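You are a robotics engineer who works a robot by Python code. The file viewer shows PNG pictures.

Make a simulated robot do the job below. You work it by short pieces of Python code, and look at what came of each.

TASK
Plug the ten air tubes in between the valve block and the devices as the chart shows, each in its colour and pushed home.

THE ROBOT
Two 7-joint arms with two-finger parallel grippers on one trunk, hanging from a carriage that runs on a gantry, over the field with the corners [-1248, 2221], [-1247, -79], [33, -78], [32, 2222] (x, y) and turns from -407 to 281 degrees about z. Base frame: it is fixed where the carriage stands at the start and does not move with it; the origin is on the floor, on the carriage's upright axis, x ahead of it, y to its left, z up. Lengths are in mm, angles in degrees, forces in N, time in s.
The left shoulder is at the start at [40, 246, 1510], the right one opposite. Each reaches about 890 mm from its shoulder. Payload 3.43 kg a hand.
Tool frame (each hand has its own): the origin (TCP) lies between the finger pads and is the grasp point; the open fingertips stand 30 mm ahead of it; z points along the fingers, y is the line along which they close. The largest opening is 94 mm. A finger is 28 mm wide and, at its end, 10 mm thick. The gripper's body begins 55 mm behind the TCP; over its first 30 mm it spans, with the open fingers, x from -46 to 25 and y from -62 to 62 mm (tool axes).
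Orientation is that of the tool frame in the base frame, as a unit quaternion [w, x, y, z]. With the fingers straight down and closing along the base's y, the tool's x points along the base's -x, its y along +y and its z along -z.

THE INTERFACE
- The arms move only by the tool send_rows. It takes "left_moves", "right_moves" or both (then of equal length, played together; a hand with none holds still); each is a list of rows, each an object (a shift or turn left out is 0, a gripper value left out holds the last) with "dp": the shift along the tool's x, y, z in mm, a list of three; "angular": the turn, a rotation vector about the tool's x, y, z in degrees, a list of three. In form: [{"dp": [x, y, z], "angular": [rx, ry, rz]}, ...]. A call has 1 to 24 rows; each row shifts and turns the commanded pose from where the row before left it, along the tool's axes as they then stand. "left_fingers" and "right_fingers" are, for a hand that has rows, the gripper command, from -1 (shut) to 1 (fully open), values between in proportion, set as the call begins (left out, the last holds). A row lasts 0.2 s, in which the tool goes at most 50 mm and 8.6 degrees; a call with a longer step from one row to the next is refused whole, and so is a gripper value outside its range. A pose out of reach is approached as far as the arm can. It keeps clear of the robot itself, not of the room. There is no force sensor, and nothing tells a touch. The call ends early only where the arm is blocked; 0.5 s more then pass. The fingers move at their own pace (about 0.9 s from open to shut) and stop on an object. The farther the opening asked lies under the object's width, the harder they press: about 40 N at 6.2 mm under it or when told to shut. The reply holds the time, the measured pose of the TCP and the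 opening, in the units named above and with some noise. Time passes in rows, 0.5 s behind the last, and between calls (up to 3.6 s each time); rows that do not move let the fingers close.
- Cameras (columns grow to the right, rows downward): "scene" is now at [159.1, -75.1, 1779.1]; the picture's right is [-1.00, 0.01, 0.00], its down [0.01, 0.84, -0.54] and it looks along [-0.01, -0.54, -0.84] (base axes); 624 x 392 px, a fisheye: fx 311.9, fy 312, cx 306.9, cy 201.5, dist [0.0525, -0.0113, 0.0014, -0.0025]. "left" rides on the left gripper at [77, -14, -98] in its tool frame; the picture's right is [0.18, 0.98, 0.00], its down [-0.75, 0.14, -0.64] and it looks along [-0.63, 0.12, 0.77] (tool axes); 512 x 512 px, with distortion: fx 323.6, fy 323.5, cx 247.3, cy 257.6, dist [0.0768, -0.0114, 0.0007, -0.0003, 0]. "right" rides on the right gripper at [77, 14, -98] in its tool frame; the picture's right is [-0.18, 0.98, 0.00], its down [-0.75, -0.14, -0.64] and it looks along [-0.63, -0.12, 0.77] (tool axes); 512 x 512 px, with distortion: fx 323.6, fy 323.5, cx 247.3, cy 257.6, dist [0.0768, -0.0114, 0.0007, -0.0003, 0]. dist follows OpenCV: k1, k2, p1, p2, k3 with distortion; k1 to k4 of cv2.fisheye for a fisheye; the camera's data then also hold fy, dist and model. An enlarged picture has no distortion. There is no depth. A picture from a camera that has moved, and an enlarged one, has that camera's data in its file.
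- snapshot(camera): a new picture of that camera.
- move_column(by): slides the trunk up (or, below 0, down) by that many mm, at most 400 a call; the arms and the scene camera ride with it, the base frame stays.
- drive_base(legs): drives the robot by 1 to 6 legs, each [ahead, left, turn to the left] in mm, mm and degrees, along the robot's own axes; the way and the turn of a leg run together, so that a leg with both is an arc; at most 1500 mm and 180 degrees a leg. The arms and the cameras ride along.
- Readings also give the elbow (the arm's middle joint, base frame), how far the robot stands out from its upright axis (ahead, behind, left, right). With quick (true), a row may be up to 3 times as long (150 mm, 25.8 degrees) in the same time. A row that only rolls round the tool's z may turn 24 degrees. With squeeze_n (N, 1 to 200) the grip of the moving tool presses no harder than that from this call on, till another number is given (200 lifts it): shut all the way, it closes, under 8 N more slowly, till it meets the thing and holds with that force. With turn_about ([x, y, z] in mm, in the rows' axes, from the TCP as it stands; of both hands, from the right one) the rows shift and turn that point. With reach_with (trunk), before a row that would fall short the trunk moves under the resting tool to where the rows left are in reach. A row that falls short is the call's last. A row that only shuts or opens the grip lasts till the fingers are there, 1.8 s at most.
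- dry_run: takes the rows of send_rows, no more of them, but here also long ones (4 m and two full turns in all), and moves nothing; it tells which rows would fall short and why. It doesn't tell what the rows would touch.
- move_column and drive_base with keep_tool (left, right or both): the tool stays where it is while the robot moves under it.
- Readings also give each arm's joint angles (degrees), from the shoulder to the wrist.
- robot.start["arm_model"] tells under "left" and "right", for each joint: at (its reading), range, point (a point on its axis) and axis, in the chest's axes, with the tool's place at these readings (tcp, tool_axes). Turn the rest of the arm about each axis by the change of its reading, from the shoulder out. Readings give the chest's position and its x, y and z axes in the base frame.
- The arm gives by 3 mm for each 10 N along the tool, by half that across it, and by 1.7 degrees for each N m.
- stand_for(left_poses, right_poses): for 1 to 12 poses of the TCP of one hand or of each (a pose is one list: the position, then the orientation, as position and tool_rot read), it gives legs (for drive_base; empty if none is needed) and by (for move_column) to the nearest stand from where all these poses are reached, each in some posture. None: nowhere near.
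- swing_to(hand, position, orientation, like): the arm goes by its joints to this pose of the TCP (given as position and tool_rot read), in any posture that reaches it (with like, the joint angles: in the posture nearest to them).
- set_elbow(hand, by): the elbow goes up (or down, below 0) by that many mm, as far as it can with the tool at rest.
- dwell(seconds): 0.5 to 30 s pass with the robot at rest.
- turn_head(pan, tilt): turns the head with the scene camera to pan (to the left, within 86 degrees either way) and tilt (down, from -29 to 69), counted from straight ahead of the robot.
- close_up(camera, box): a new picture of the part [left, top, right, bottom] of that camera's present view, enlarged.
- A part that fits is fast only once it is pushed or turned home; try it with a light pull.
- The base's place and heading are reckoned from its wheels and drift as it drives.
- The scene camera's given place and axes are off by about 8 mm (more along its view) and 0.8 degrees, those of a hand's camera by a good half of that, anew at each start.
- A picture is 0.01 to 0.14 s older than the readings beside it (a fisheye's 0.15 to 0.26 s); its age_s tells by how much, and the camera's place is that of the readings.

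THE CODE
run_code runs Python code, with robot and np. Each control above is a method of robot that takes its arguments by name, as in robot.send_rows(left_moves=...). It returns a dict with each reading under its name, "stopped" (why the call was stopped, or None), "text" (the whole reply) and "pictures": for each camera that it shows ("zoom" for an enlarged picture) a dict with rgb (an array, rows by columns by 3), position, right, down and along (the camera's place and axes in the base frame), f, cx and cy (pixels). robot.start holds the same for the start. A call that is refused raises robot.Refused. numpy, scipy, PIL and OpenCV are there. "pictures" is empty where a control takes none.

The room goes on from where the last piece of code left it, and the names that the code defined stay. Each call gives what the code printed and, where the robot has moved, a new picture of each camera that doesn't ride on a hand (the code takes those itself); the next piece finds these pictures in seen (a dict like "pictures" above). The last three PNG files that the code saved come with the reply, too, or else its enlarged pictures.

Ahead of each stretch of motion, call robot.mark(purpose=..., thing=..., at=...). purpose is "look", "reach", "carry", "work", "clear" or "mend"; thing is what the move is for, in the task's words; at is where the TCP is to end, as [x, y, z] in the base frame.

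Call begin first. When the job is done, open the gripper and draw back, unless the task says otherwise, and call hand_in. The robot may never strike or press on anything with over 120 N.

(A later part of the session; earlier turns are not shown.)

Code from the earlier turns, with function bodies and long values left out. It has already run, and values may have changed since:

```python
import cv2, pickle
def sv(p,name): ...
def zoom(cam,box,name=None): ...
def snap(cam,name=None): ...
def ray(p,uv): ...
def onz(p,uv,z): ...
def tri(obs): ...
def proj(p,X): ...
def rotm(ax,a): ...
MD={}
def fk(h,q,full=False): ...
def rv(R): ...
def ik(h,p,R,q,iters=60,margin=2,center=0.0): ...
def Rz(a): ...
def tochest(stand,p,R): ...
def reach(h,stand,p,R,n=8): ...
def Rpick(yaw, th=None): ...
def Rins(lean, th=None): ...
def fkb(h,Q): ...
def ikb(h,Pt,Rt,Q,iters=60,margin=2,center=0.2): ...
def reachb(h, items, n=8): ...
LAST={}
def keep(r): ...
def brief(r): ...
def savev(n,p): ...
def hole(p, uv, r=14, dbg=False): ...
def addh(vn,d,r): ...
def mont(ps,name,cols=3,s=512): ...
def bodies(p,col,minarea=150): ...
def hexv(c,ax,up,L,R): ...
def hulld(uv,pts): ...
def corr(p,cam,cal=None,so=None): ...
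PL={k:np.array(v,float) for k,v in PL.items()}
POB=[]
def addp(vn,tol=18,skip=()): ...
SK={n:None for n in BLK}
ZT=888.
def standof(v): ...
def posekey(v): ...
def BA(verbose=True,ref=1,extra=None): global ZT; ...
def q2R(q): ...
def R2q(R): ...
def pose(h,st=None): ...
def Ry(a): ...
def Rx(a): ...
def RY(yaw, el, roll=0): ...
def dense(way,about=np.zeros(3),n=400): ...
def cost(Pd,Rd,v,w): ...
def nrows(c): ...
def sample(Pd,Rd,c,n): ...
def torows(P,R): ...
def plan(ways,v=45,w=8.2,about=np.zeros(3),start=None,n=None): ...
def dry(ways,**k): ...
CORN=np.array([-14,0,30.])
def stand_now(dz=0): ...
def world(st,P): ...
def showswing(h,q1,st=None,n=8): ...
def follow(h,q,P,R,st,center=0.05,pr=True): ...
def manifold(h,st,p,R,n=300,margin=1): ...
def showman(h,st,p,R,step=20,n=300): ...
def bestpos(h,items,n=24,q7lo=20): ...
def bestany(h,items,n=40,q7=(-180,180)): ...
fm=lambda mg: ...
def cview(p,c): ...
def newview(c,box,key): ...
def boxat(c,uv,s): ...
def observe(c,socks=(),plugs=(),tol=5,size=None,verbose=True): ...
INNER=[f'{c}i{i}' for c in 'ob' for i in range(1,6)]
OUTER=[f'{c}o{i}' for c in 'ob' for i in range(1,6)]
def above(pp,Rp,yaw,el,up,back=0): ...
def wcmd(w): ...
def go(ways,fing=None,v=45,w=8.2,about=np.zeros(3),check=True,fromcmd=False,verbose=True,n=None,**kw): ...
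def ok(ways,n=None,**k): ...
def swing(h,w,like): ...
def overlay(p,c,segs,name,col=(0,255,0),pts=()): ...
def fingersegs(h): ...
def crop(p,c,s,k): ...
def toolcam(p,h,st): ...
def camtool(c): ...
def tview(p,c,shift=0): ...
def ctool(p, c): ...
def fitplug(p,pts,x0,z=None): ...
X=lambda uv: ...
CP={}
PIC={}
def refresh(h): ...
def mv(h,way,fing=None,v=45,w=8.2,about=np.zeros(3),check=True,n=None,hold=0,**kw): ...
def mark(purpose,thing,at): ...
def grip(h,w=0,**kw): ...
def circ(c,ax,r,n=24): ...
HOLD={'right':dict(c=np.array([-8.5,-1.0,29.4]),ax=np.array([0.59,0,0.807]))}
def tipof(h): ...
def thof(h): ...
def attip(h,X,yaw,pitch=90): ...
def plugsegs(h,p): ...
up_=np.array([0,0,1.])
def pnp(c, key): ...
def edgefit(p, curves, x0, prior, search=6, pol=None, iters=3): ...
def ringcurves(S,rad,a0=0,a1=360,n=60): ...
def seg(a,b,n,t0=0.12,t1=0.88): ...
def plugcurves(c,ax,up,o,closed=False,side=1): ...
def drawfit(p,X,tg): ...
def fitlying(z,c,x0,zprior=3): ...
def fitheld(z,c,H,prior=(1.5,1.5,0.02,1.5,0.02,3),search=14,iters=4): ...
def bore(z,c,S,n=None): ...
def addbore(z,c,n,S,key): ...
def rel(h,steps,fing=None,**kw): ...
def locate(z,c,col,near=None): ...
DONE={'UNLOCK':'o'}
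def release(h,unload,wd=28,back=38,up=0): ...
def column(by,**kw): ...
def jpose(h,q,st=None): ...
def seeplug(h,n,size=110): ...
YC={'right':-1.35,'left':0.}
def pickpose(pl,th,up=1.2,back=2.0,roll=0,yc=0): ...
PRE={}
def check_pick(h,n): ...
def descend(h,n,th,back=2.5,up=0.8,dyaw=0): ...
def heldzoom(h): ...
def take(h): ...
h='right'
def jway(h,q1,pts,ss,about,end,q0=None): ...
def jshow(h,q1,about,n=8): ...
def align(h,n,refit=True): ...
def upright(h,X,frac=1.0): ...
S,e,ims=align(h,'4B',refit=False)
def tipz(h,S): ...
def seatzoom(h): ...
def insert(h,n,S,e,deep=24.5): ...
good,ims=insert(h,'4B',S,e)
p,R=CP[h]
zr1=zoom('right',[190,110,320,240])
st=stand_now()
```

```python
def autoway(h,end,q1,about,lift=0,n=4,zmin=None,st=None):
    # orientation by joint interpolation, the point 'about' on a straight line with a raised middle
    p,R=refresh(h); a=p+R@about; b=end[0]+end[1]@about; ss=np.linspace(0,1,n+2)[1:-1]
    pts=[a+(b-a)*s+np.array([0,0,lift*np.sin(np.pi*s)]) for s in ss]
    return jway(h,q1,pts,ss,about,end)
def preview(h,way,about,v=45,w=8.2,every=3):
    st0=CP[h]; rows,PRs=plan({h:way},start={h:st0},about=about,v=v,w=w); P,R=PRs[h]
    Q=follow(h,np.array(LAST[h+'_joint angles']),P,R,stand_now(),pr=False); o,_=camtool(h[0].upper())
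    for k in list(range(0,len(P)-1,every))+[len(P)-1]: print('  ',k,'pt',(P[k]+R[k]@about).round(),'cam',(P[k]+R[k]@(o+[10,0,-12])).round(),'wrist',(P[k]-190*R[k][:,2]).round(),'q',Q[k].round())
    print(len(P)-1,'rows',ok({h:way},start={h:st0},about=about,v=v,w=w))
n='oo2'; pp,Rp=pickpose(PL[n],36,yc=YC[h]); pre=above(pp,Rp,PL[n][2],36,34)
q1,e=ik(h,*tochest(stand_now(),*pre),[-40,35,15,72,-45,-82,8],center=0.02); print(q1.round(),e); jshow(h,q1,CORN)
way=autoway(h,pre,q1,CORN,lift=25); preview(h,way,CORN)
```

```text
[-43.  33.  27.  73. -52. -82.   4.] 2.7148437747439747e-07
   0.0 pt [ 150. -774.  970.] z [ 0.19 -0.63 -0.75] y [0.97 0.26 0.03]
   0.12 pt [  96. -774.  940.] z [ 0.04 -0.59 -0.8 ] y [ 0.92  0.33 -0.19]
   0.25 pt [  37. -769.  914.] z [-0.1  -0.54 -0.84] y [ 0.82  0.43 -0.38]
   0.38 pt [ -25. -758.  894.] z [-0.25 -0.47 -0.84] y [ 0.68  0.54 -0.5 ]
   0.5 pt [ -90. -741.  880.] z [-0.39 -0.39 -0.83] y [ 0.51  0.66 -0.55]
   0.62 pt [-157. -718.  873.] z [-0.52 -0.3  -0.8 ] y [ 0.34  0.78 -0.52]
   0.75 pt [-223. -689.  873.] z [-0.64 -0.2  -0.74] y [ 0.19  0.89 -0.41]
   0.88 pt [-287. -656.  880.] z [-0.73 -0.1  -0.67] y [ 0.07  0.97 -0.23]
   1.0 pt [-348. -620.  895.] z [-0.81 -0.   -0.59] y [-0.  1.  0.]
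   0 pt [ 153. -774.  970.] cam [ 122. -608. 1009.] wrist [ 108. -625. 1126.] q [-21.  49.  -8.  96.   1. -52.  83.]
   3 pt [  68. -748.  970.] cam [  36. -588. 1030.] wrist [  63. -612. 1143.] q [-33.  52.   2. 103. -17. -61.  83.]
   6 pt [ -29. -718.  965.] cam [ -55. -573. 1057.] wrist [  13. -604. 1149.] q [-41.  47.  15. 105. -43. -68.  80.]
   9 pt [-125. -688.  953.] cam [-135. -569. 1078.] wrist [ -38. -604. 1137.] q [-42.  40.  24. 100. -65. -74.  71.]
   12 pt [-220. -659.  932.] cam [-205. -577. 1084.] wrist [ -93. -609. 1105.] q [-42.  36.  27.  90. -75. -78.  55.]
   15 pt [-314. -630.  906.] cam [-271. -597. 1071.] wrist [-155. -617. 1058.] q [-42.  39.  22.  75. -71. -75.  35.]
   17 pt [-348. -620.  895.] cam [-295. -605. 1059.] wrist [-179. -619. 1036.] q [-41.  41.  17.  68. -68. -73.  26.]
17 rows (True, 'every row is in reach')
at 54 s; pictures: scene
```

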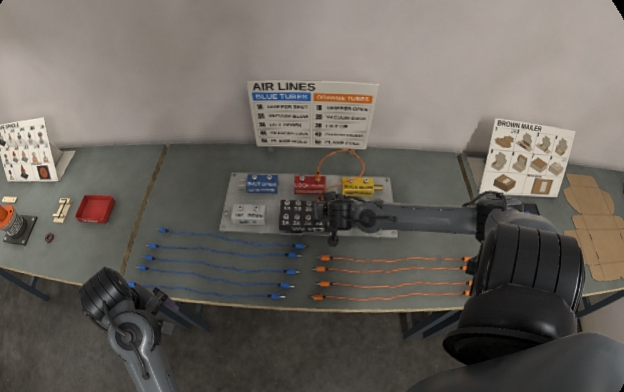

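```python
mark('reach','orange tube for 2B - VACUUM SUCK, outer plug',pp)
r=mv(h,way,fing=23.5,about=CORN)
o=descend(h,n,36,back=2.5) if r else None
if o: mont(list(o)+[PIC[h]],'a.png',cols=3)
zs=zoom('scene',[260,130,400,270],'b.png')
```

```text
right 17 rows t=57.6 err [-2.  -0.7 -1.1] [0.09 0.   0.09] cam-read [ 0.9  1.5 -1.6] w 23.3 q [-38, 50, 1, 66, -72, -60, 41]
oo2 at [-347.1 -621.1] yaw 179.9 180.2 | z table 867.1 mask 855.4 edge 867.3 fit 3.95 0.83
right 5 rows t=58.9 err [ 1.8  0.  -0.1] [ 0.16  0.11 -0.28] cam-read [ 1.3 -0.9  1.6] w 23.8 q [-31, 48, -5, 57, -64, -60, 34]
oo2 at [-346.8 -621.7] yaw 179.9 179.5 | z table 867.1 mask 867.0 edge 868.0 fit 0.7 0.95
corner vs plug: along -3.7 side -0.7 below axis 6.5 yaw off -0.3
at 59 s; pictures: scene, a.png, b.png
```

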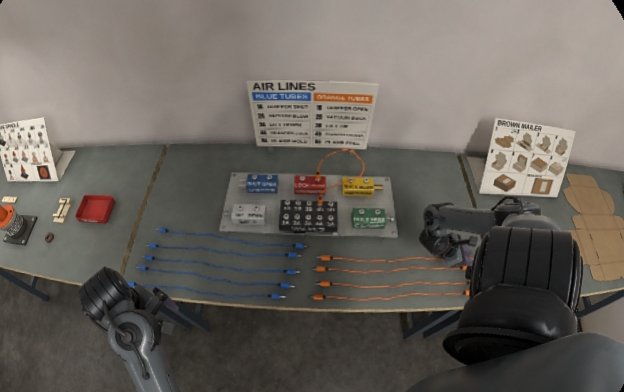

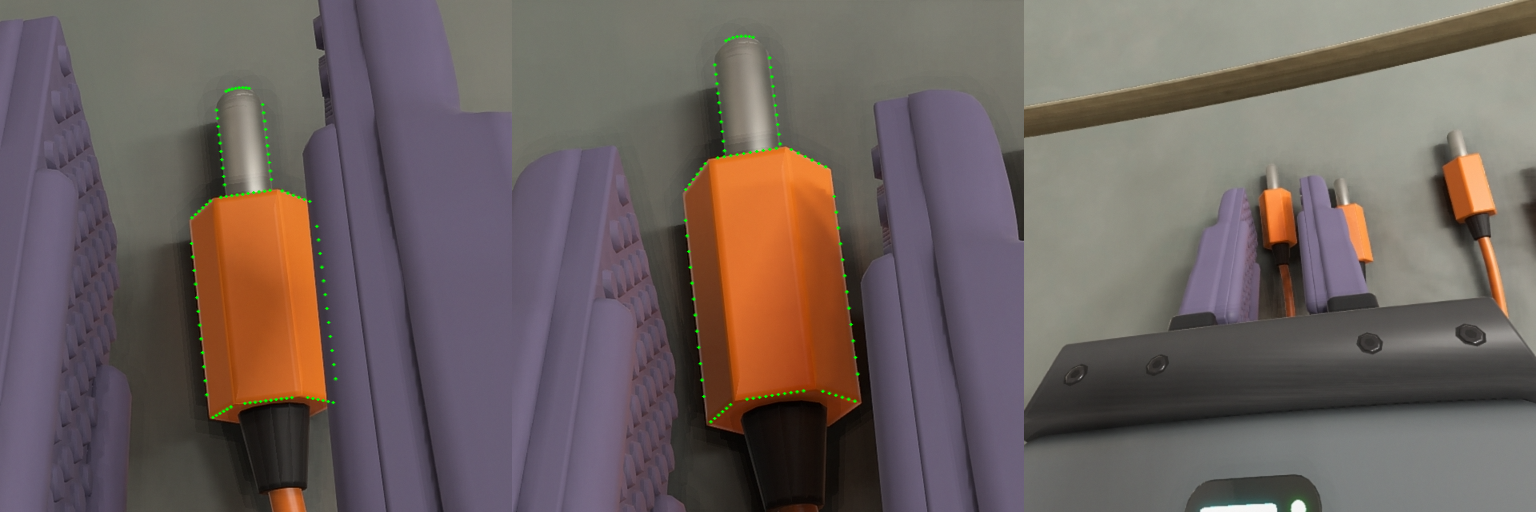

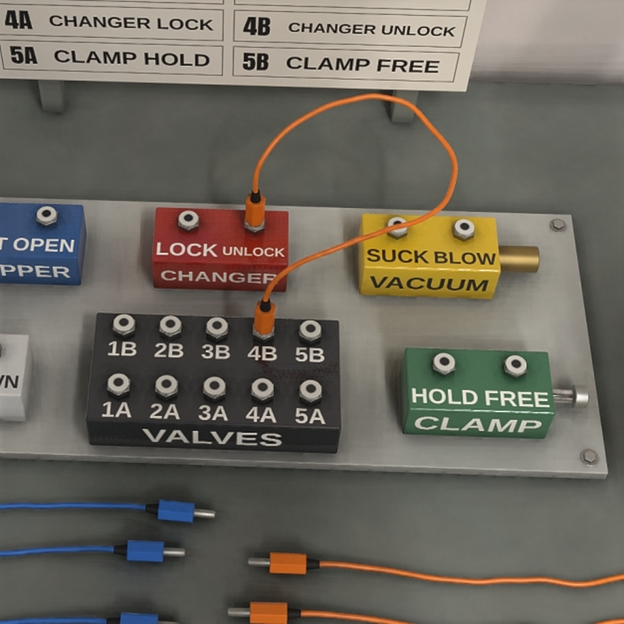

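```python
im=take(h); sv(dict(rgb=im),'a.png')
def goal(h,n,lean,up): return attip(h,SK[n]+[0,0,up],lean)
def natural(h,end,seed=None):
    # a posture for this pose, near the seed and off the joints' ends
    Q,P=manifold(h,stand_now(),*end,n=250); m=MD[h]; mg=np.minimum(Q-m['rng'][:,0],m['rng'][:,1]-Q).min(1)
    seed=np.array(LAST[h+'_joint angles']) if seed is None else np.array(seed,float)
    sc=np.linalg.norm(Q-seed,axis=1)-3*np.minimum(mg,30); i=sc.argmin(); print('posture',Q[i].round(),'margin',mg[i].round()); return Q[i]
end=goal(h,'SUCK',130,18); q1=natural(h,end,[-20,45,0,80,-20,-50,60])
p,R=refresh(h); tip0=p+R@tipof(h)
way=jway(h,q1,[tip0+[14,-6,42],[-270,-690,950],[-130,-775,968],[-10,-838,955]],[0.1,0.35,0.68,0.93],tipof(h),end)
preview(h,way,tipof(h),v=32,w=7,every=2)
```

```text
grip t 59.6 w 14.4 moved [ 0.4 -0.8 -0.9] None
held {'c': array([-6.14, -1.31, 29.79]), 'ax': array([0.59, 0.01, 0.81])} [ 0.72  0.04 -0.   -0.83  0.   -0.08] 0.67
posture [-22.  51.  18.  68. -32. -14.  58.] margin 44.0
   0 pt [-376. -621.  867.] cam [-288. -607. 1024.] wrist [-172. -622. 1000.] q [-30.  48.  -5.  57. -65. -61.  34.]
   2 pt [-363. -627.  908.] cam [-294. -604. 1073.] wrist [-178. -629. 1066.] q [-45.  52.   7.  73. -72. -54.  49.]
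   4 pt [-321. -654.  935.] cam [-280. -618. 1107.] wrist [-168. -654. 1124.] q [-55.  55.  21.  83. -73. -45.  57.]
   6 pt [-268. -691.  950.] cam [-253. -639. 1123.] wrist [-150. -682. 1163.] q [-56.  53.  32.  87. -73. -42.  59.]
   8 pt [-213. -726.  961.] cam [-227. -656. 1127.] wrist [-138. -703. 1191.] q [-52.  49.  41.  89. -72. -40.  58.]
   10 pt [-154. -761.  967.] cam [-192. -673. 1121.] wrist [-123. -719. 1205.] q [-46.  45.  45.  89. -68. -39.  57.]
   12 pt [ -90. -795.  966.] cam [-151. -690. 1100.] wrist [-103. -731. 1201.] q [-39.  40.  46.  88. -61. -36.  53.]
   14 pt [ -25. -828.  957.] cam [-104. -708. 1067.] wrist [ -80. -742. 1178.] q [-31.  36.  43.  84. -51. -32.  48.]
   16 pt [  27. -871.  945.] cam [ -60. -743. 1039.] wrist [ -50. -773. 1154.] q [-21.  37.  38.  74. -43. -28.  42.]
   18 pt [  50. -898.  936.] cam [ -40. -768. 1024.] wrist [ -35. -795. 1140.] q [-14.  38.  35.  66. -40. -25.  39.]
18 rows (True, 'every row is in reach')
at 60 s; pictures: scene, a.png
```

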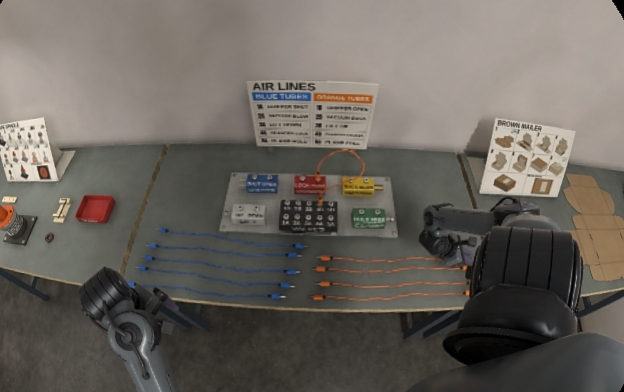

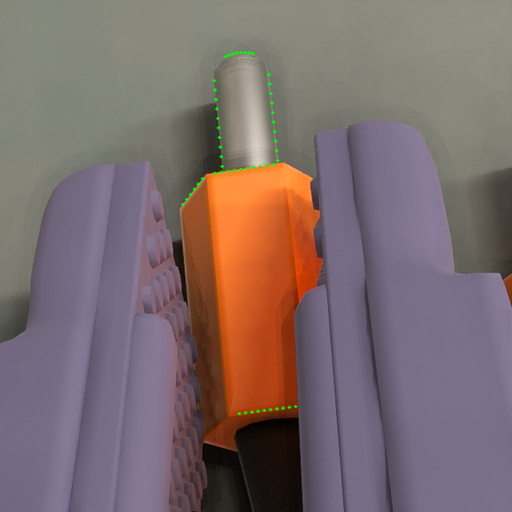

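```python
def take(h):
    p0,R0=CP[h]; cw=p0+R0@PRE[h]['c']; aw=R0@PRE[h]['ax']
    grip(h); p,R=CP[h]; H=dict(c=R.T@(cw-p),ax=R.T@aw); H['c'][1]=YC[h]; H['ax'][1]=0; H['ax']/=np.linalg.norm(H['ax']); HOLD[h]=H
    z=heldzoom(h); H2,x,fr,im=fitheld(z,h[0].upper(),H); print('held',H2,x,round(fr,2))
    if fr>0.4: HOLD[h]=H2
    return im
H=dict(c=PRE[h]['c']-CP[h][1].T@np.array([0.4,-0.8,-0.9]),ax=HOLD[h]['ax']); H['c'][1]=YC[h]
H2,x,fr,im=fitheld(heldzoom(h),'R',H); print(H2,x,fr); HOLD[h]=H2
way[-1]=goal(h,'SUCK',130,18)
mark('carry','orange tube plug to VACUUM SUCK',goal(h,'SUCK',130,-16)[0])
r=mv(h,way,about=tipof(h),v=32,w=7)
S,e,ims=align(h,'SUCK'); mont(ims,'a.png'); zs=zoom('scene',[260,120,440,300],'b.png')
```

```text
{'c': array([-5.69, -1.24, 28.88]), 'ax': array([0.59, 0.02, 0.81])} [-0.15  0.11 -0.   -0.03 -0.    0.26] 0.8703703703703703
right 18 rows t=63.7 err [0.6 0.8 3.8] [-0.22 -0.16  0.17] cam-read [ 1.4 -1.  -0.1] w 14.4 q [-19, 43, 28, 68, -37, -20, 47]
held change [-0.04 -0.02 -0.    0.2   0.   -0.15] 0.93
Rv15 [('SUCK', [1.0, 0.6]), ('BLOW', [0.5, 0.6])]
shift [0.15 1.85 1.09] [0.05 0.1  0.09] res 0.2 | tip-socket [ 0.8  -0.97 20.26] axis [ 0.01  0.   -1.  ]
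at 64 s; pictures: scene, a.png, b.png
```

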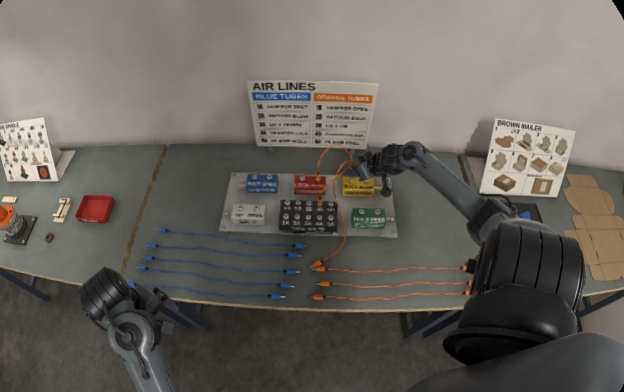

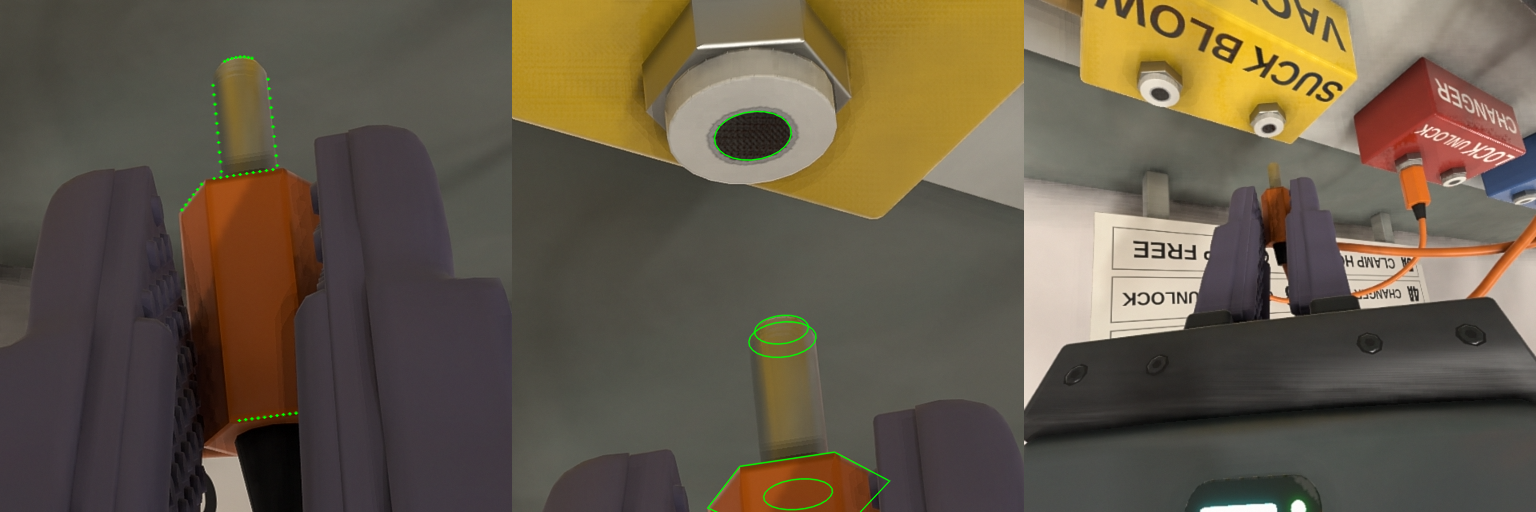

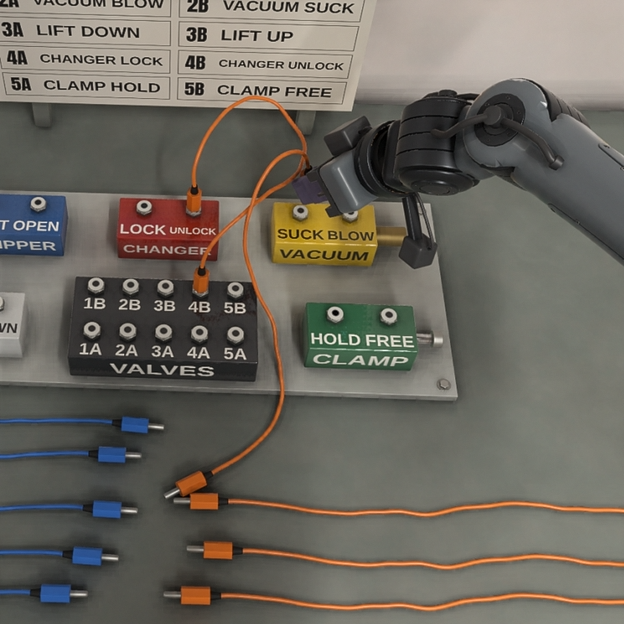

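```python
def plugin(h,n,S,refit=False,deep=24.5,tol=1.8):
    r=mv(h,[upright(h,S+[0,0,3.5],0.7)],v=7,w=3,about=tipof(h))
    if r is None: return False
    S,e,ims=align(h,n,refit=refit); INS['S']=S; INS['e']=e
    if np.linalg.norm(e[:2])>tol+1 or not 1<e[2]<6.5: mont(ims,'a.png'); print('OFF'); return False
    good,zs=insert(h,n,S,e,deep); mont(ims+zs,'a.png'); return good
INS={}
good=plugin(h,'SUCK',S)
zs=zoom('scene',[290,225,360,295],'b.png')
```

```text
right 4 rows t=65.1 err [-0.1  0.1 -0.3] [0.05 0.15 0.08] cam-read [-0.3  1.1  0.6] w 14.4 q [-17, 43, 26, 65, -36, -19, 45]
held change [-0.01  0.01 -0.    0.04  0.   -0.19] 0.89
Rv16 [('SUCK', [-0.1, 1.6]), ('BLOW', [-0.1, 1.6])]
shift [-0.1   1.54 -0.02] [0.05 0.1  0.08] res 0.05 | tip-socket [0.05 0.49 4.27] axis [ 0.  0. -1.]
t=66.3 asked [ -0.   -0.5 -11.8] cam [ 0.6 -0.6 -9.4] read [-1.9  0.3 -8.6] rot [ 0.09 -0.22  0.09] w 14.4 None
entered [ 0.86 -0.05 -5.11]
t=67.6 asked [  0.   0. -17.] cam [ -0.2  -1.6 -10.9] read [ 0.8 -0.3 -9.9] rot [-0.45 -0.66  0.32] w 14.4 None
pushed [  1.35  -1.96 -15.76]
t=68.4 asked [ 0.  0. 12.] cam [0.2 0.4 1. ] read [ 1.3 -0.4 -1.3] rot [ 0.3   0.72 -0.34] w 14.4 None
pulled [  0.82  -1.4  -15.  ]
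at 68 s; pictures: scene, a.png, b.png
```

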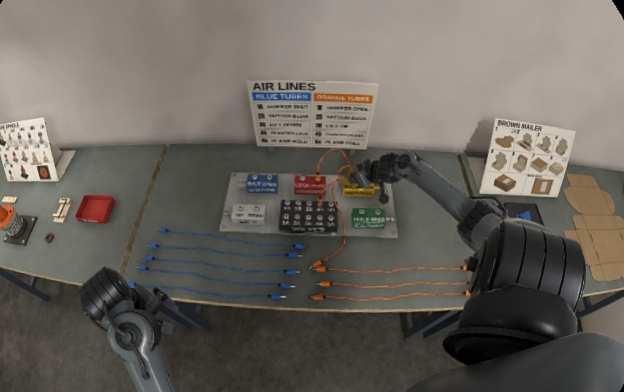

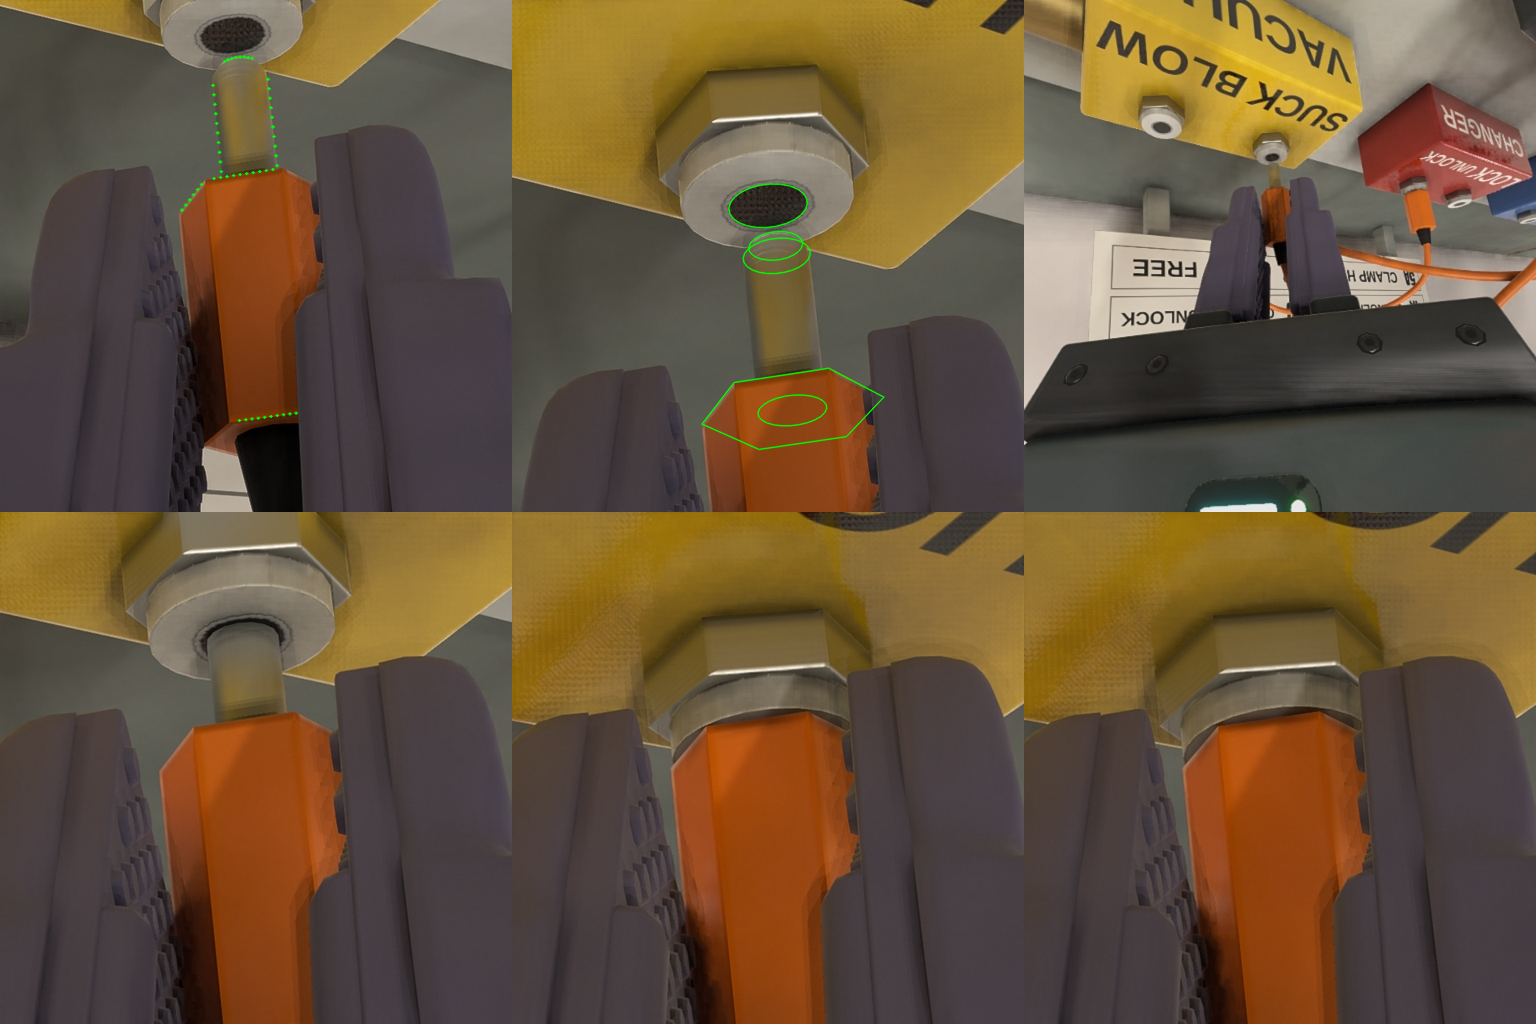

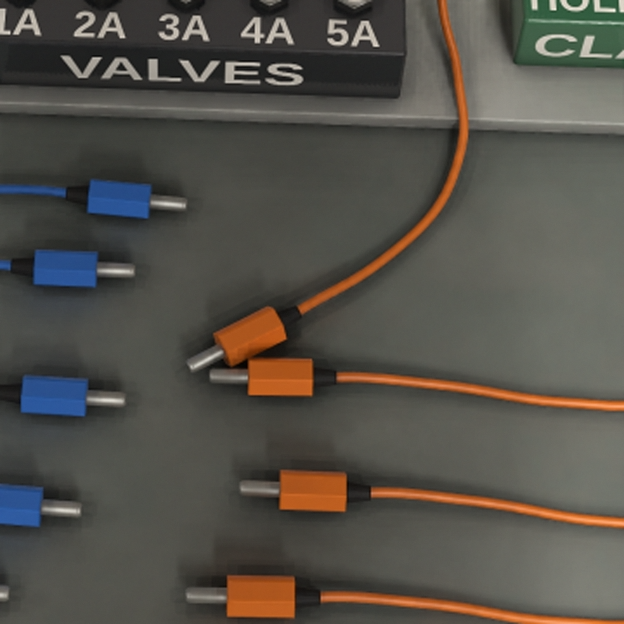

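```python
za_=seatzoom(h)
rel(h,[[0,0,-5],[0,0,-5],[0,0,-3.5],[0,0,-2],[0,0,0]]); print(tipz(h,INS['S'])); zb_=seatzoom(h)
def cr(z,c=(256,200),s=220): return z['rgb'][c[1]-s//2:c[1]+s//2,c[0]-s//2:c[0]+s//2]
mont([cv2.resize(cr(z),(660,660),interpolation=cv2.INTER_CUBIC) for z in (za_,zb_)],'a.png',cols=2,s=660)
```

```text
t=69.5 asked [  0.    0.  -15.5] cam [-0.6  0.4 -1. ] read [-1.4 -1.2  0.7] rot [-0.67 -1.07  0.39] w 14.4 None
[  1.23  -1.5  -15.51]
at 70 s; pictures: scene, a.png
```

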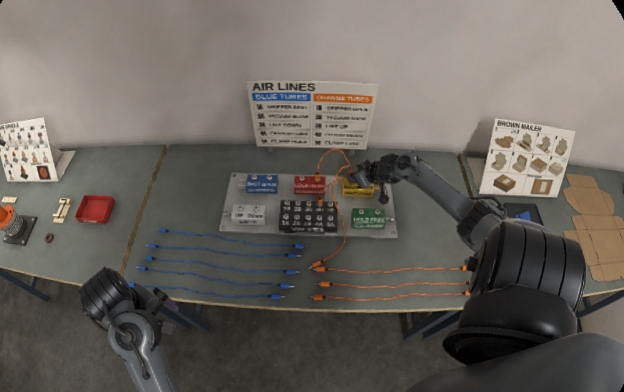

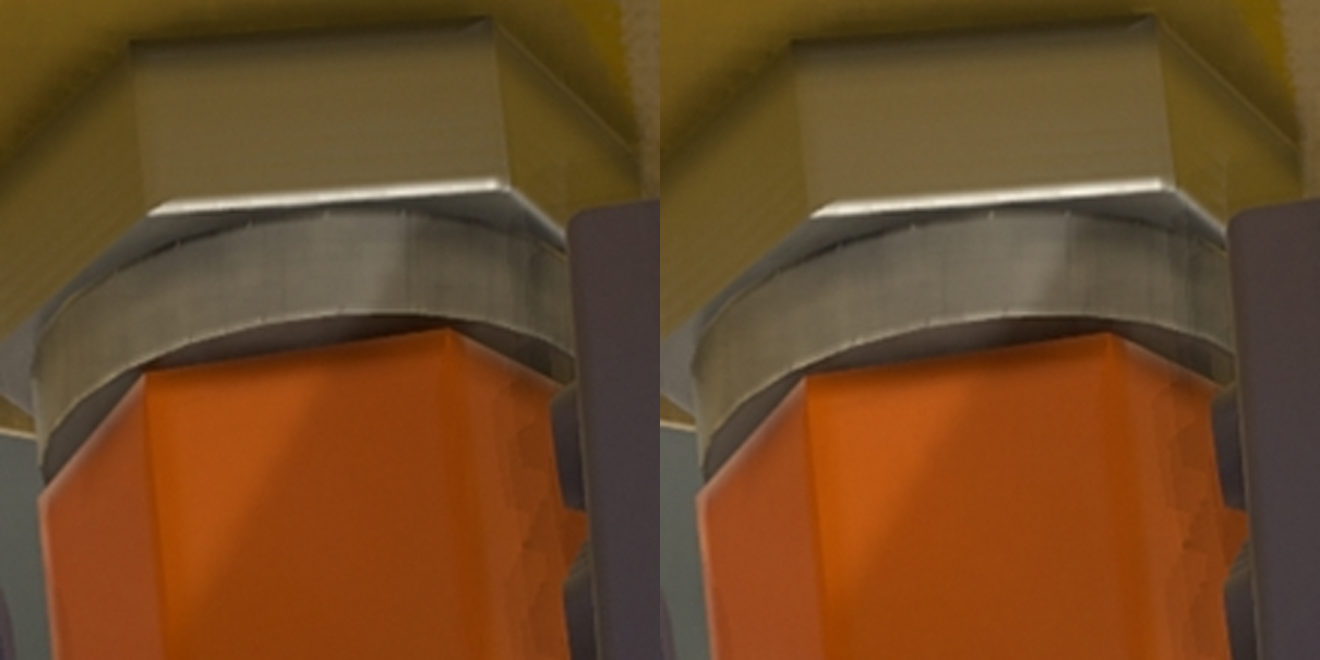

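```python
DONE['SUCK']='o'; p,R=CP[h]
mark('clear','orange plug in VACUUM SUCK',p-45*R[:,2])
def release(h,unload,wd=28,back=38,up=0,side=(0,0,0)):
    p,R=refresh(h); k=2 if abs(unload)>6 else 1
    rows=[dict(dp=[float(a) for a in R.T@np.array([0,0,unload/k])])]*k+[dict(dp=[0,0,0])]*(3-k)
    tot=np.array([0,0,-back])+R.T@(np.array([0,0,up])+side)
    rows+=[dict(dp=[float(a) for a in tot*f]) for f in (0.15,0.35,0.5)]
    r=keep(robot.send_rows(**{h+'_moves':rows,h+'_fingers':wcmd(wd)})); p2,R2=refresh(h); print('released t',LAST['t'],(p2-p).round(1),'w',LAST[h+'_width'],r['stopped'])
release(h,12,wd=24,back=30,up=0,side=(-12,14,0))
zr1=zoom('right',[190,100,320,230]); zs=zoom('scene',[290,225,360,295],'b.png'); zs2=zoom('scene',[270,125,410,265]); mont([zr1,PIC[h],zs2],'a.png',cols=3)
```

```text
released t 71.3 [-22.2  29.7  24.6] w 24.4 None
at 71 s; pictures: scene, b.png, a.png
```

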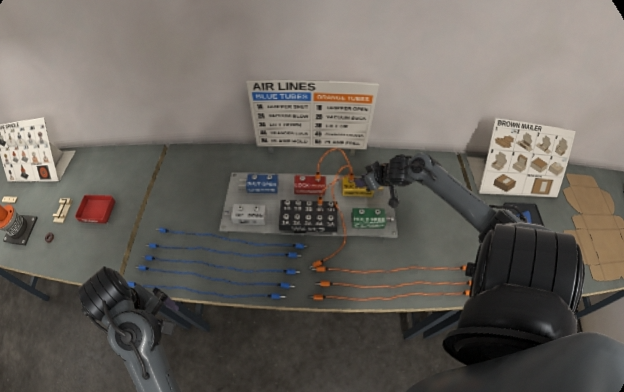

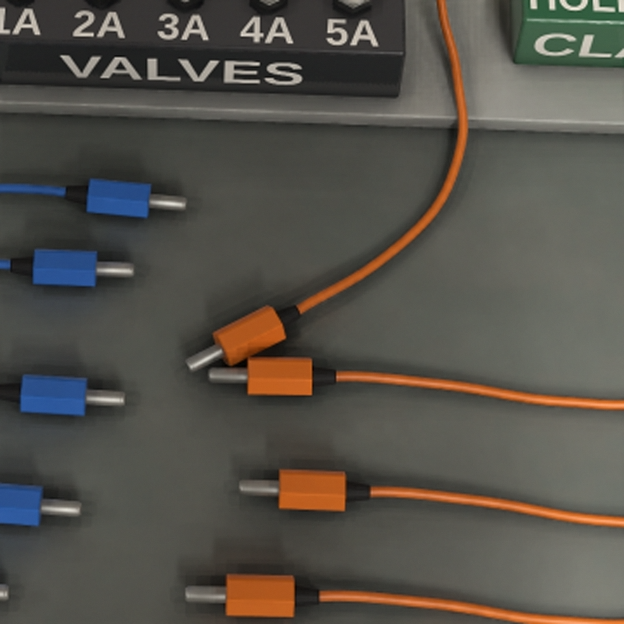

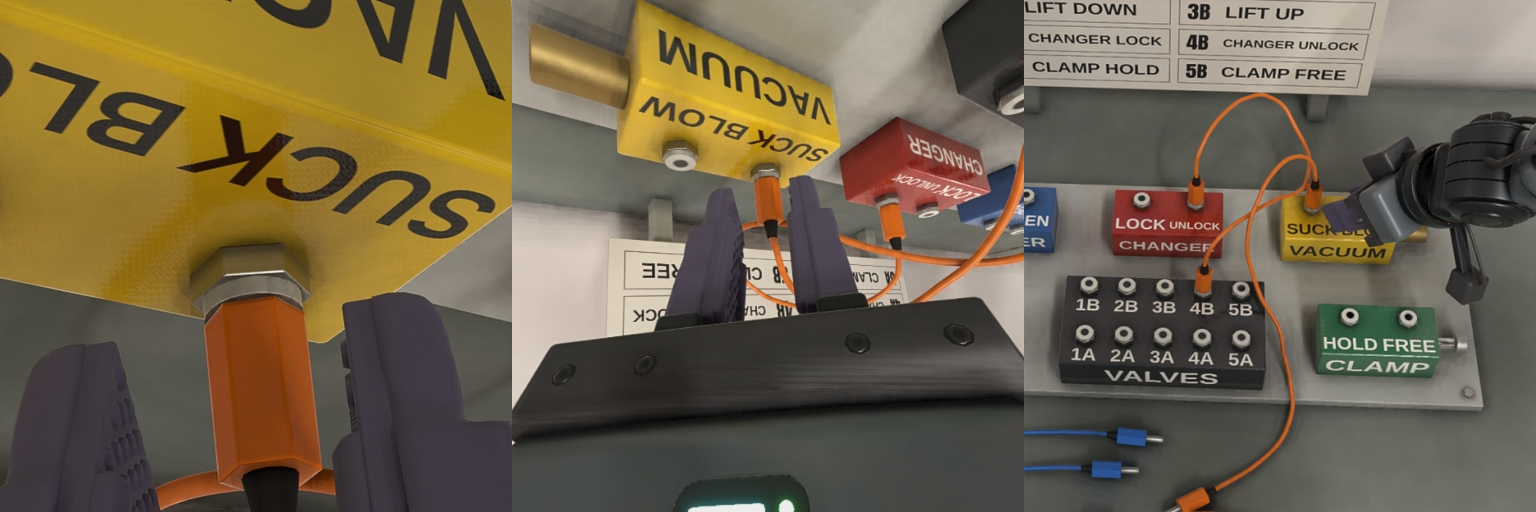

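```python
def retire(n): 
    if any(m==n for v,m,p_ in POB):
        PL[n+'_old']=PL[n].copy(); POB[:]=[(v,(n+'_old' if m==n else m),p_) for v,m,p_ in POB]
for n in INNER+OUTER: retire(n)
def manual(z,c,cen,tip):
    q=cview(z,c); a=onz(q,cen,ZT+6.93); b=onz(q,tip,ZT+6.93); return np.r_[a[:2],np.degrees(np.arctan2(b[1]-a[1],b[0]-a[0]))]
PL['oi2']=manual(zs,'S',(250,335),(188,366)); print(PL['oi2'],manual(zs,'S',(280,377),(208,376)),PL['oi3'])
n='oi2'; pp,Rp=pickpose(PL[n],38,back=24,yc=YC[h]); pre=above(pp,Rp,PL[n][2],38,36)
showman(h,stand_now(),pp,Rp,step=30); print(); showman(h,stand_now(),*pre,step=30)
```

```text
[ 161.31 -598.86   30.04] [ 148.62 -581.1     1.49] [ 148.61 -581.78    0.85]
    [  -2.   57.  -41.   60.  -26.   40. -165.] m 7 elbow [-146. -567. 1307.]
    [  16.   63.  -83.   62.   11.   42. -136.] m 36 elbow [-119. -596. 1335.]
    [   5.   61.  -59.   62.   -9.   42. -152.] m 20 elbow [-138. -583. 1324.]
    [  24.   62.  -99.   61.   23.   41. -126.] m 46 elbow [-102. -602. 1338.]
    [  37.   56. -132.   54.   50.   33. -104.] m 15 elbow [ -60. -603. 1330.]
    [  28.   11.   85.   41.   73. -100.  -27.] m 11 elbow [  56. -470. 1223.]
    [  26.    5.   85.   52.   54. -103.   -9.] m 12 elbow [  67. -435. 1210.]
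    [  28.   -1.   99.   63.    2. -103.   34.] m 12 elbow [  85. -404. 1206.]
    [  28.   -0.  103.   62.  -13. -103.   46.] m 12 elbow [  85. -406. 1207.]
    [  26.    7.  114.   48.  -63. -103.   87.] m 12 elbow [  49. -437. 1205.]
    [ -3.  40.   2.  43. -70.  17. 156.] m 14 elbow [-119. -519. 1249.]
    [ -5.  46. -12.  50. -58.  28. 168.] m 4 elbow [-135. -533. 1266.]

    [ -11.   61.  -29.   70.  -31.   36. -165.] m 7 elbow [-173. -569. 1327.]
    [  17.   70.  -83.   72.    9.   39. -136.] m 36 elbow [-134. -610. 1370.]
    [   2.   68.  -58.   72.   -6.   39. -147.] m 25 elbow [-155. -597. 1357.]
    [  30.   69. -104.   71.   22.   38. -127.] m 43 elbow [-113. -619. 1375.]
    [  25.   -2.   84.   69.   36. -111.   11.] m 4 elbow [  82. -392. 1201.]
    [  29.   -4.   98.   72.    1. -109.   36.] m 6 elbow [ 102. -389. 1210.]
    [  31.   -4.  103.   72.  -12. -109.   46.] m 6 elbow [ 106. -394. 1213.]
    [  34.    2.  118.   65.  -53. -113.   76.] m 2 elbow [ 102. -427. 1222.]
    [-10.  39.  14.  56. -74.  10. 162.] m 10 elbow [-148. -503. 1247.]
    [-11.  42.   7.  59. -68.  16. 166.] m 6 elbow [-158. -513. 1259.]
at 71 s; pictures: none, as the robot has not moved
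```

```python
q1,e=ik(h,*tochest(stand_now(),*pre),[-9,38,15,55,-75,9,161],center=0); print(q1.round(),e)
refresh(h)
way=jway(h,q1,[[0,-825,975],[10,-740,980],[70,-665,955],[120,-622,915]],[0.15,0.42,0.7,0.92],CORN,pre)
preview(h,way,CORN,every=2)
```

```text
[ -9.  38.  15.  56. -75.   9. 161.] 0.026519490860643403
   0 pt [  34. -872.  960.] cam [ -61. -738. 1013.] wrist [ -56. -764. 1129.] q [-25.  40.  31.  73. -35. -20.  47.]
   2 pt [   5. -840.  972.] cam [ -82. -705. 1036.] wrist [ -93. -748. 1146.] q [-30.  36.  41.  78. -47. -19.  57.]
   4 pt [   1. -800.  977.] cam [ -76. -668. 1059.] wrist [-106. -729. 1157.] q [-30.  32.  47.  81. -58. -19.  71.]
   6 pt [   6. -761.  980.] cam [ -62. -638. 1082.] wrist [-110. -713. 1161.] q [-31.  30.  50.  84. -66. -17.  87.]
   8 pt [  16. -725.  979.] cam [ -44. -618. 1101.] wrist [-108. -700. 1159.] q [-32.  30.  49.  85. -71. -13. 103.]
   10 pt [  42. -692.  968.] cam [  -9. -608. 1111.] wrist [ -86. -692. 1147.] q [-31.  32.  44.  85. -73. -10. 120.]
   12 pt [  72. -663.  954.] cam [  24. -608. 1111.] wrist [ -64. -686. 1126.] q [-28.  33.  38.  82. -73.  -5. 134.]
   14 pt [  97. -639.  935.] cam [  57. -618. 1102.] wrist [ -40. -686. 1100.] q [-23.  35.  30.  75. -74.  -1. 147.]
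   16 pt [ 125. -619.  911.] cam [  87. -635. 1080.] wrist [ -17. -690. 1065.] q [-15.  36.  23.  64. -75.   4. 156.]
   18 pt [ 141. -612.  897.] cam [ 107. -648. 1063.] wrist [  -1. -695. 1044.] q [ -9.  37.  17.  55. -76.   6. 159.]
18 rows (True, 'every row is in reach')
at 71 s; pictures: scene
```

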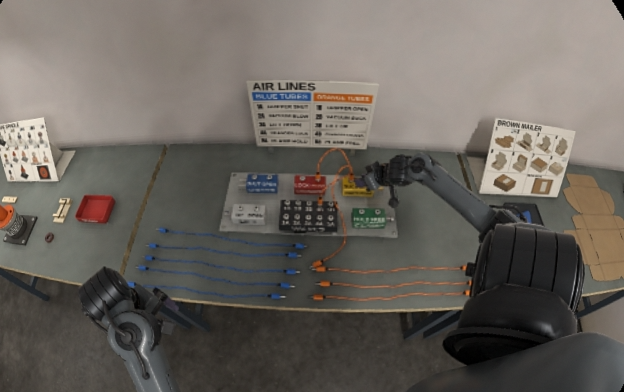

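```python
mark('reach','orange tube 2B - VACUUM SUCK, free plug',pickpose(PL[n],38)[0])
r=mv(h,way,about=CORN)
q=cview(PIC[h],'R'); uv=proj(q,np.r_[PL[n][:2],ZT+7])[0]; zq_=zoom(h,boxat('R',uv,130))
mont([zq_,PIC[h]],'a.png',cols=2,s=640)
```

```text
right 18 rows t=75.4 err [-0.1 -1.8 -0.2] [-0.1   0.26 -0.19] cam-read [ 0.6 -0.2 -0. ] w 24.4 q [-8, 37, 18, 54, -76, 6, 159]
at 75 s; pictures: scene, a.png
```

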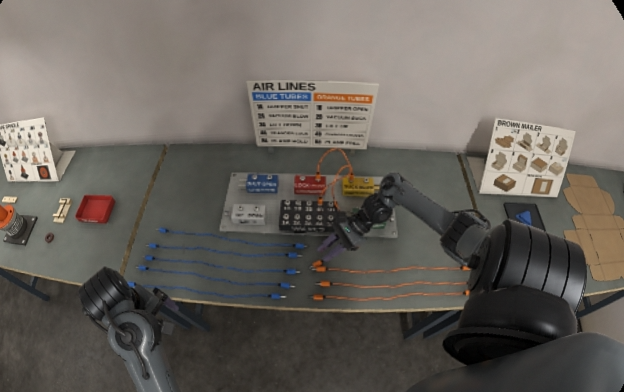

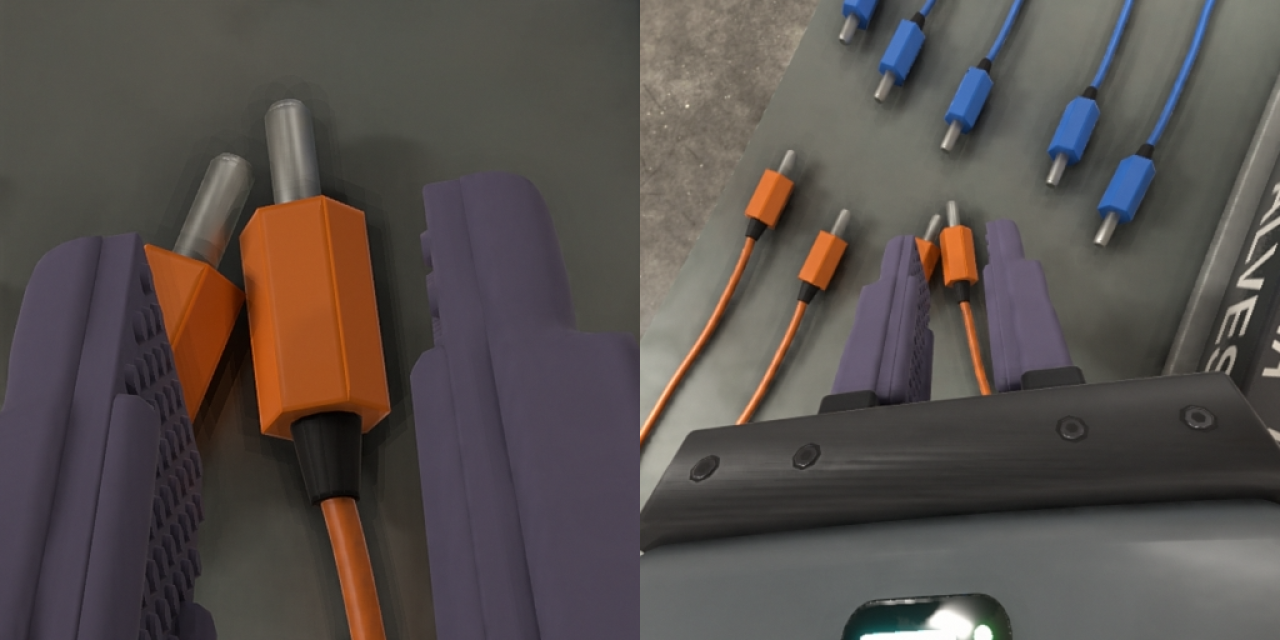

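```python
def seeplug2(h,n,size=110):
    # edge fit alone, for a plug that touches others or is partly hidden
    c=h[0].upper(); refresh(h); q=cview(PIC[h],c); X=np.r_[PL[n][:2],ZT+6.93]; ax=Rz(PL[n][2])[:,0]
    z=zoom(h,boxat(c,proj(q,X+4*ax)[0],size)); q=cview(z,c); cur=lambda y:plugcurves(y[:3],Rz(y[3])[:,0],up_,q['position']); best=None
    for da in (0,-2,2,-4,4):
        for ds in (0,-1.5,1.5):
            x0=np.r_[X+da*ax+ds*np.cross(up_,ax)+[0,0,0.9],PL[n][2]]
            x,tg,fr=edgefit(q,cur,x0,np.array([3,3,0.3,3.]),search=10,iters=4)
            if best is None or fr>best[0]: best=(fr,x)
            if best[0]>0.8: break
        if best[0]>0.8: break
    fr,x0=best; x,tg,fr=edgefit(q,cur,x0,np.array([3,3,3,3.]),search=4); o=q['position']
    zz=(X[2]+x[2]-0.9)/2; cc=o+(x[:3]-o)*(zz-o[2])/(x[2]-o[2]); ct=o+(x[:3]-o)*(X[2]-o[2])/(x[2]-o[2])
    print(n,'at',ct[:2].round(1),'yaw',round(x[3],1),'z edge',round(x[2],1),'fit',round(fr,2))
    return np.r_[ct[:2],x[3]],cc,z,drawfit(q,cur(x)[0],tg)
def check_pick(h,n,see=None):
    pl,cc,z,im=(see or seeplug)(h,n); PL[n]=pl; p,R=CP[h]; ax=Rz(pl[2])[:,0]; cn=p+R@(CORN+[0,YC[h],0]); d=cn-cc
    print('corner vs plug: along',round(d@ax,1),'side',round(d@np.cross(up_,ax),1),'below axis',round(-d[2],1),'yaw off',round(np.degrees(np.arcsin(R[:,1]@ax)),1))
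    PRE[h]=dict(c=R.T@(cc-p),ax=R.T@ax); return im,d,ax
pl,cc,z,im=seeplug2(h,n); PL[n]=pl; t=Rz(pl[2])[:,0]; s=np.cross(up_,t)
pp,Rp=pickpose(pl,38,up=1.6,back=3.5,yc=YC[h]); pp=pp-2.3*s
r=mv(h,[(pp-21*t+[0,0,14],Rp),(pp-19*t+[0,0,1.5],Rp),(pp-12*t,Rp),(pp,Rp)],v=8,w=3,hold=1)
im2,d,ax=check_pick(h,n,seeplug2); mont([im,im2,PIC[h]],'a.png')
```

```text
oi2 at [ 160.8 -598.3] yaw 30.3 z edge 868.1 fit 0.86
right 9 rows t=77.2 err [-0.4 -1.2 -1.1] [ 0.31 -0.15  0.32] cam-read [ 1.2 -0.8 -0.3] w 24.4 q [0, 36, 9, 40, -74, 8, 152]
oi2 at [ 161.8 -597.5] yaw 30.4 z edge 867.0 fit 0.8
corner vs plug: along -5.7 side -3.2 below axis 5.8 yaw off 0.2
at 77 s; pictures: scene, a.png
```

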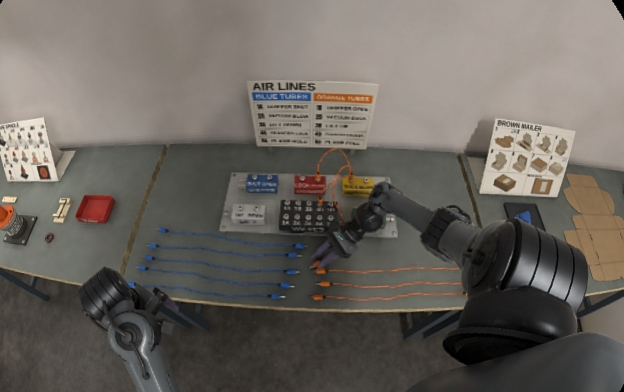

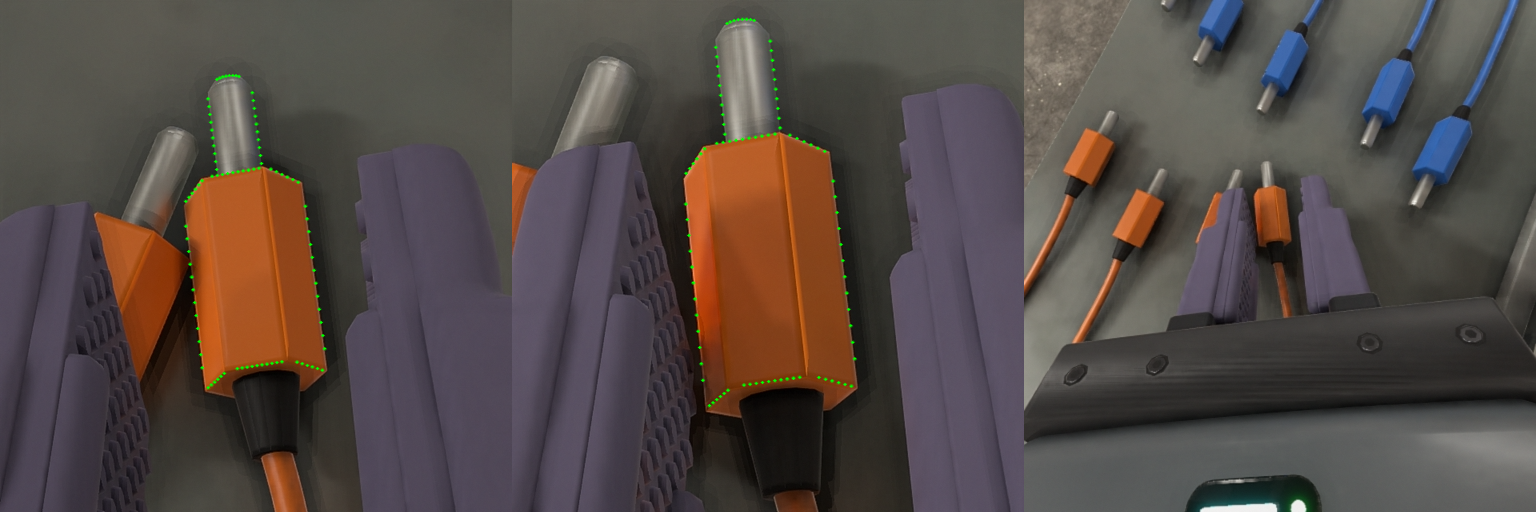

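```python
p,R=CP[h]; r=mv(h,[(p+2.2*t+2.4*s,R)],check=False,hold=1)
im2,d,ax=check_pick(h,n,seeplug2); im3=take(h); mont([im2,im3],'a.png',cols=2)
end=goal(h,'2B',100,18); q1=natural(h,end,[-5,45,0,85,-15,-50,80])
p,R=refresh(h); tip0=p+R@tipof(h)
way=jway(h,q1,[tip0+[0,-12,40],[215,-670,955],[232,-745,960]],[0.15,0.5,0.85],tipof(h),end)
preview(h,way,tipof(h),v=32,w=7,every=2)
```

```text
right 2 rows t=78.0 err [-0.5  1.2 -0.1] [ 0.05 -0.12 -0.08] cam-read [-0.   0.3  0.5] w 24.4 q [-1, 35, 10, 42, -74, 8, 152]
oi2 at [ 161.3 -597.7] yaw 30.3 z edge 867.0 fit 0.82
corner vs plug: along -2.8 side 0.3 below axis 6.0 yaw off 0.1
grip t 78.8 w 14.0 moved [ 0. -0. -0.] None
held {'c': array([-7.63, -1.36, 28.49]), 'ax': array([0.61, 0.01, 0.79])} [-0.1  -0.01 -0.   -0.31  0.   -3.65] 0.85
posture [ -1.  38.  -9.  83.  -3. -61.  75.] margin 54.0
   0 pt [ 186. -583.  867.] cam [ 124. -637. 1026.] wrist [  17. -684. 1006.] q [ -1.  35.  11.  42. -74.   7. 152.]
   2 pt [ 186. -587.  887.] cam [ 133. -619. 1056.] wrist [  29. -677. 1047.] q [-10.  34.  16.  62. -71.  -2. 156.]
   4 pt [ 186. -596.  909.] cam [ 141. -598. 1082.] wrist [  45. -667. 1091.] q [-15.  34.  19.  77. -69. -10. 155.]
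   6 pt [ 192. -612.  927.] cam [ 156. -583. 1101.] wrist [  68. -658. 1130.] q [-17.  36.  19.  86. -67. -20. 153.]
   8 pt [ 202. -636.  943.] cam [ 172. -576. 1110.] wrist [  95. -652. 1159.] q [-16.  37.  17.  92. -64. -30. 148.]
   10 pt [ 213. -662.  954.] cam [ 184. -573. 1107.] wrist [ 119. -645. 1176.] q [-14.  38.  15.  95. -60. -39. 139.]
   12 pt [ 221. -688.  957.] cam [ 198. -573. 1093.] wrist [ 147. -635. 1181.] q [-12.  38.  11.  97. -53. -49. 128.]
   14 pt [ 230. -717.  959.] cam [ 211. -580. 1074.] wrist [ 175. -627. 1177.] q [ -9.  40.   2.  96. -39. -58. 114.]
   16 pt [ 231. -761.  955.] cam [ 215. -607. 1045.] wrist [ 196. -637. 1159.] q [ -3.  46. -12.  91. -22. -60. 102.]
   18 pt [ 229. -793.  937.] cam [ 217. -633. 1018.] wrist [ 206. -655. 1134.] q [  3.  47. -20.  83. -15. -59.  96.]
18 rows (True, 'every row is in reach')
at 79 s; pictures: scene, a.png
```

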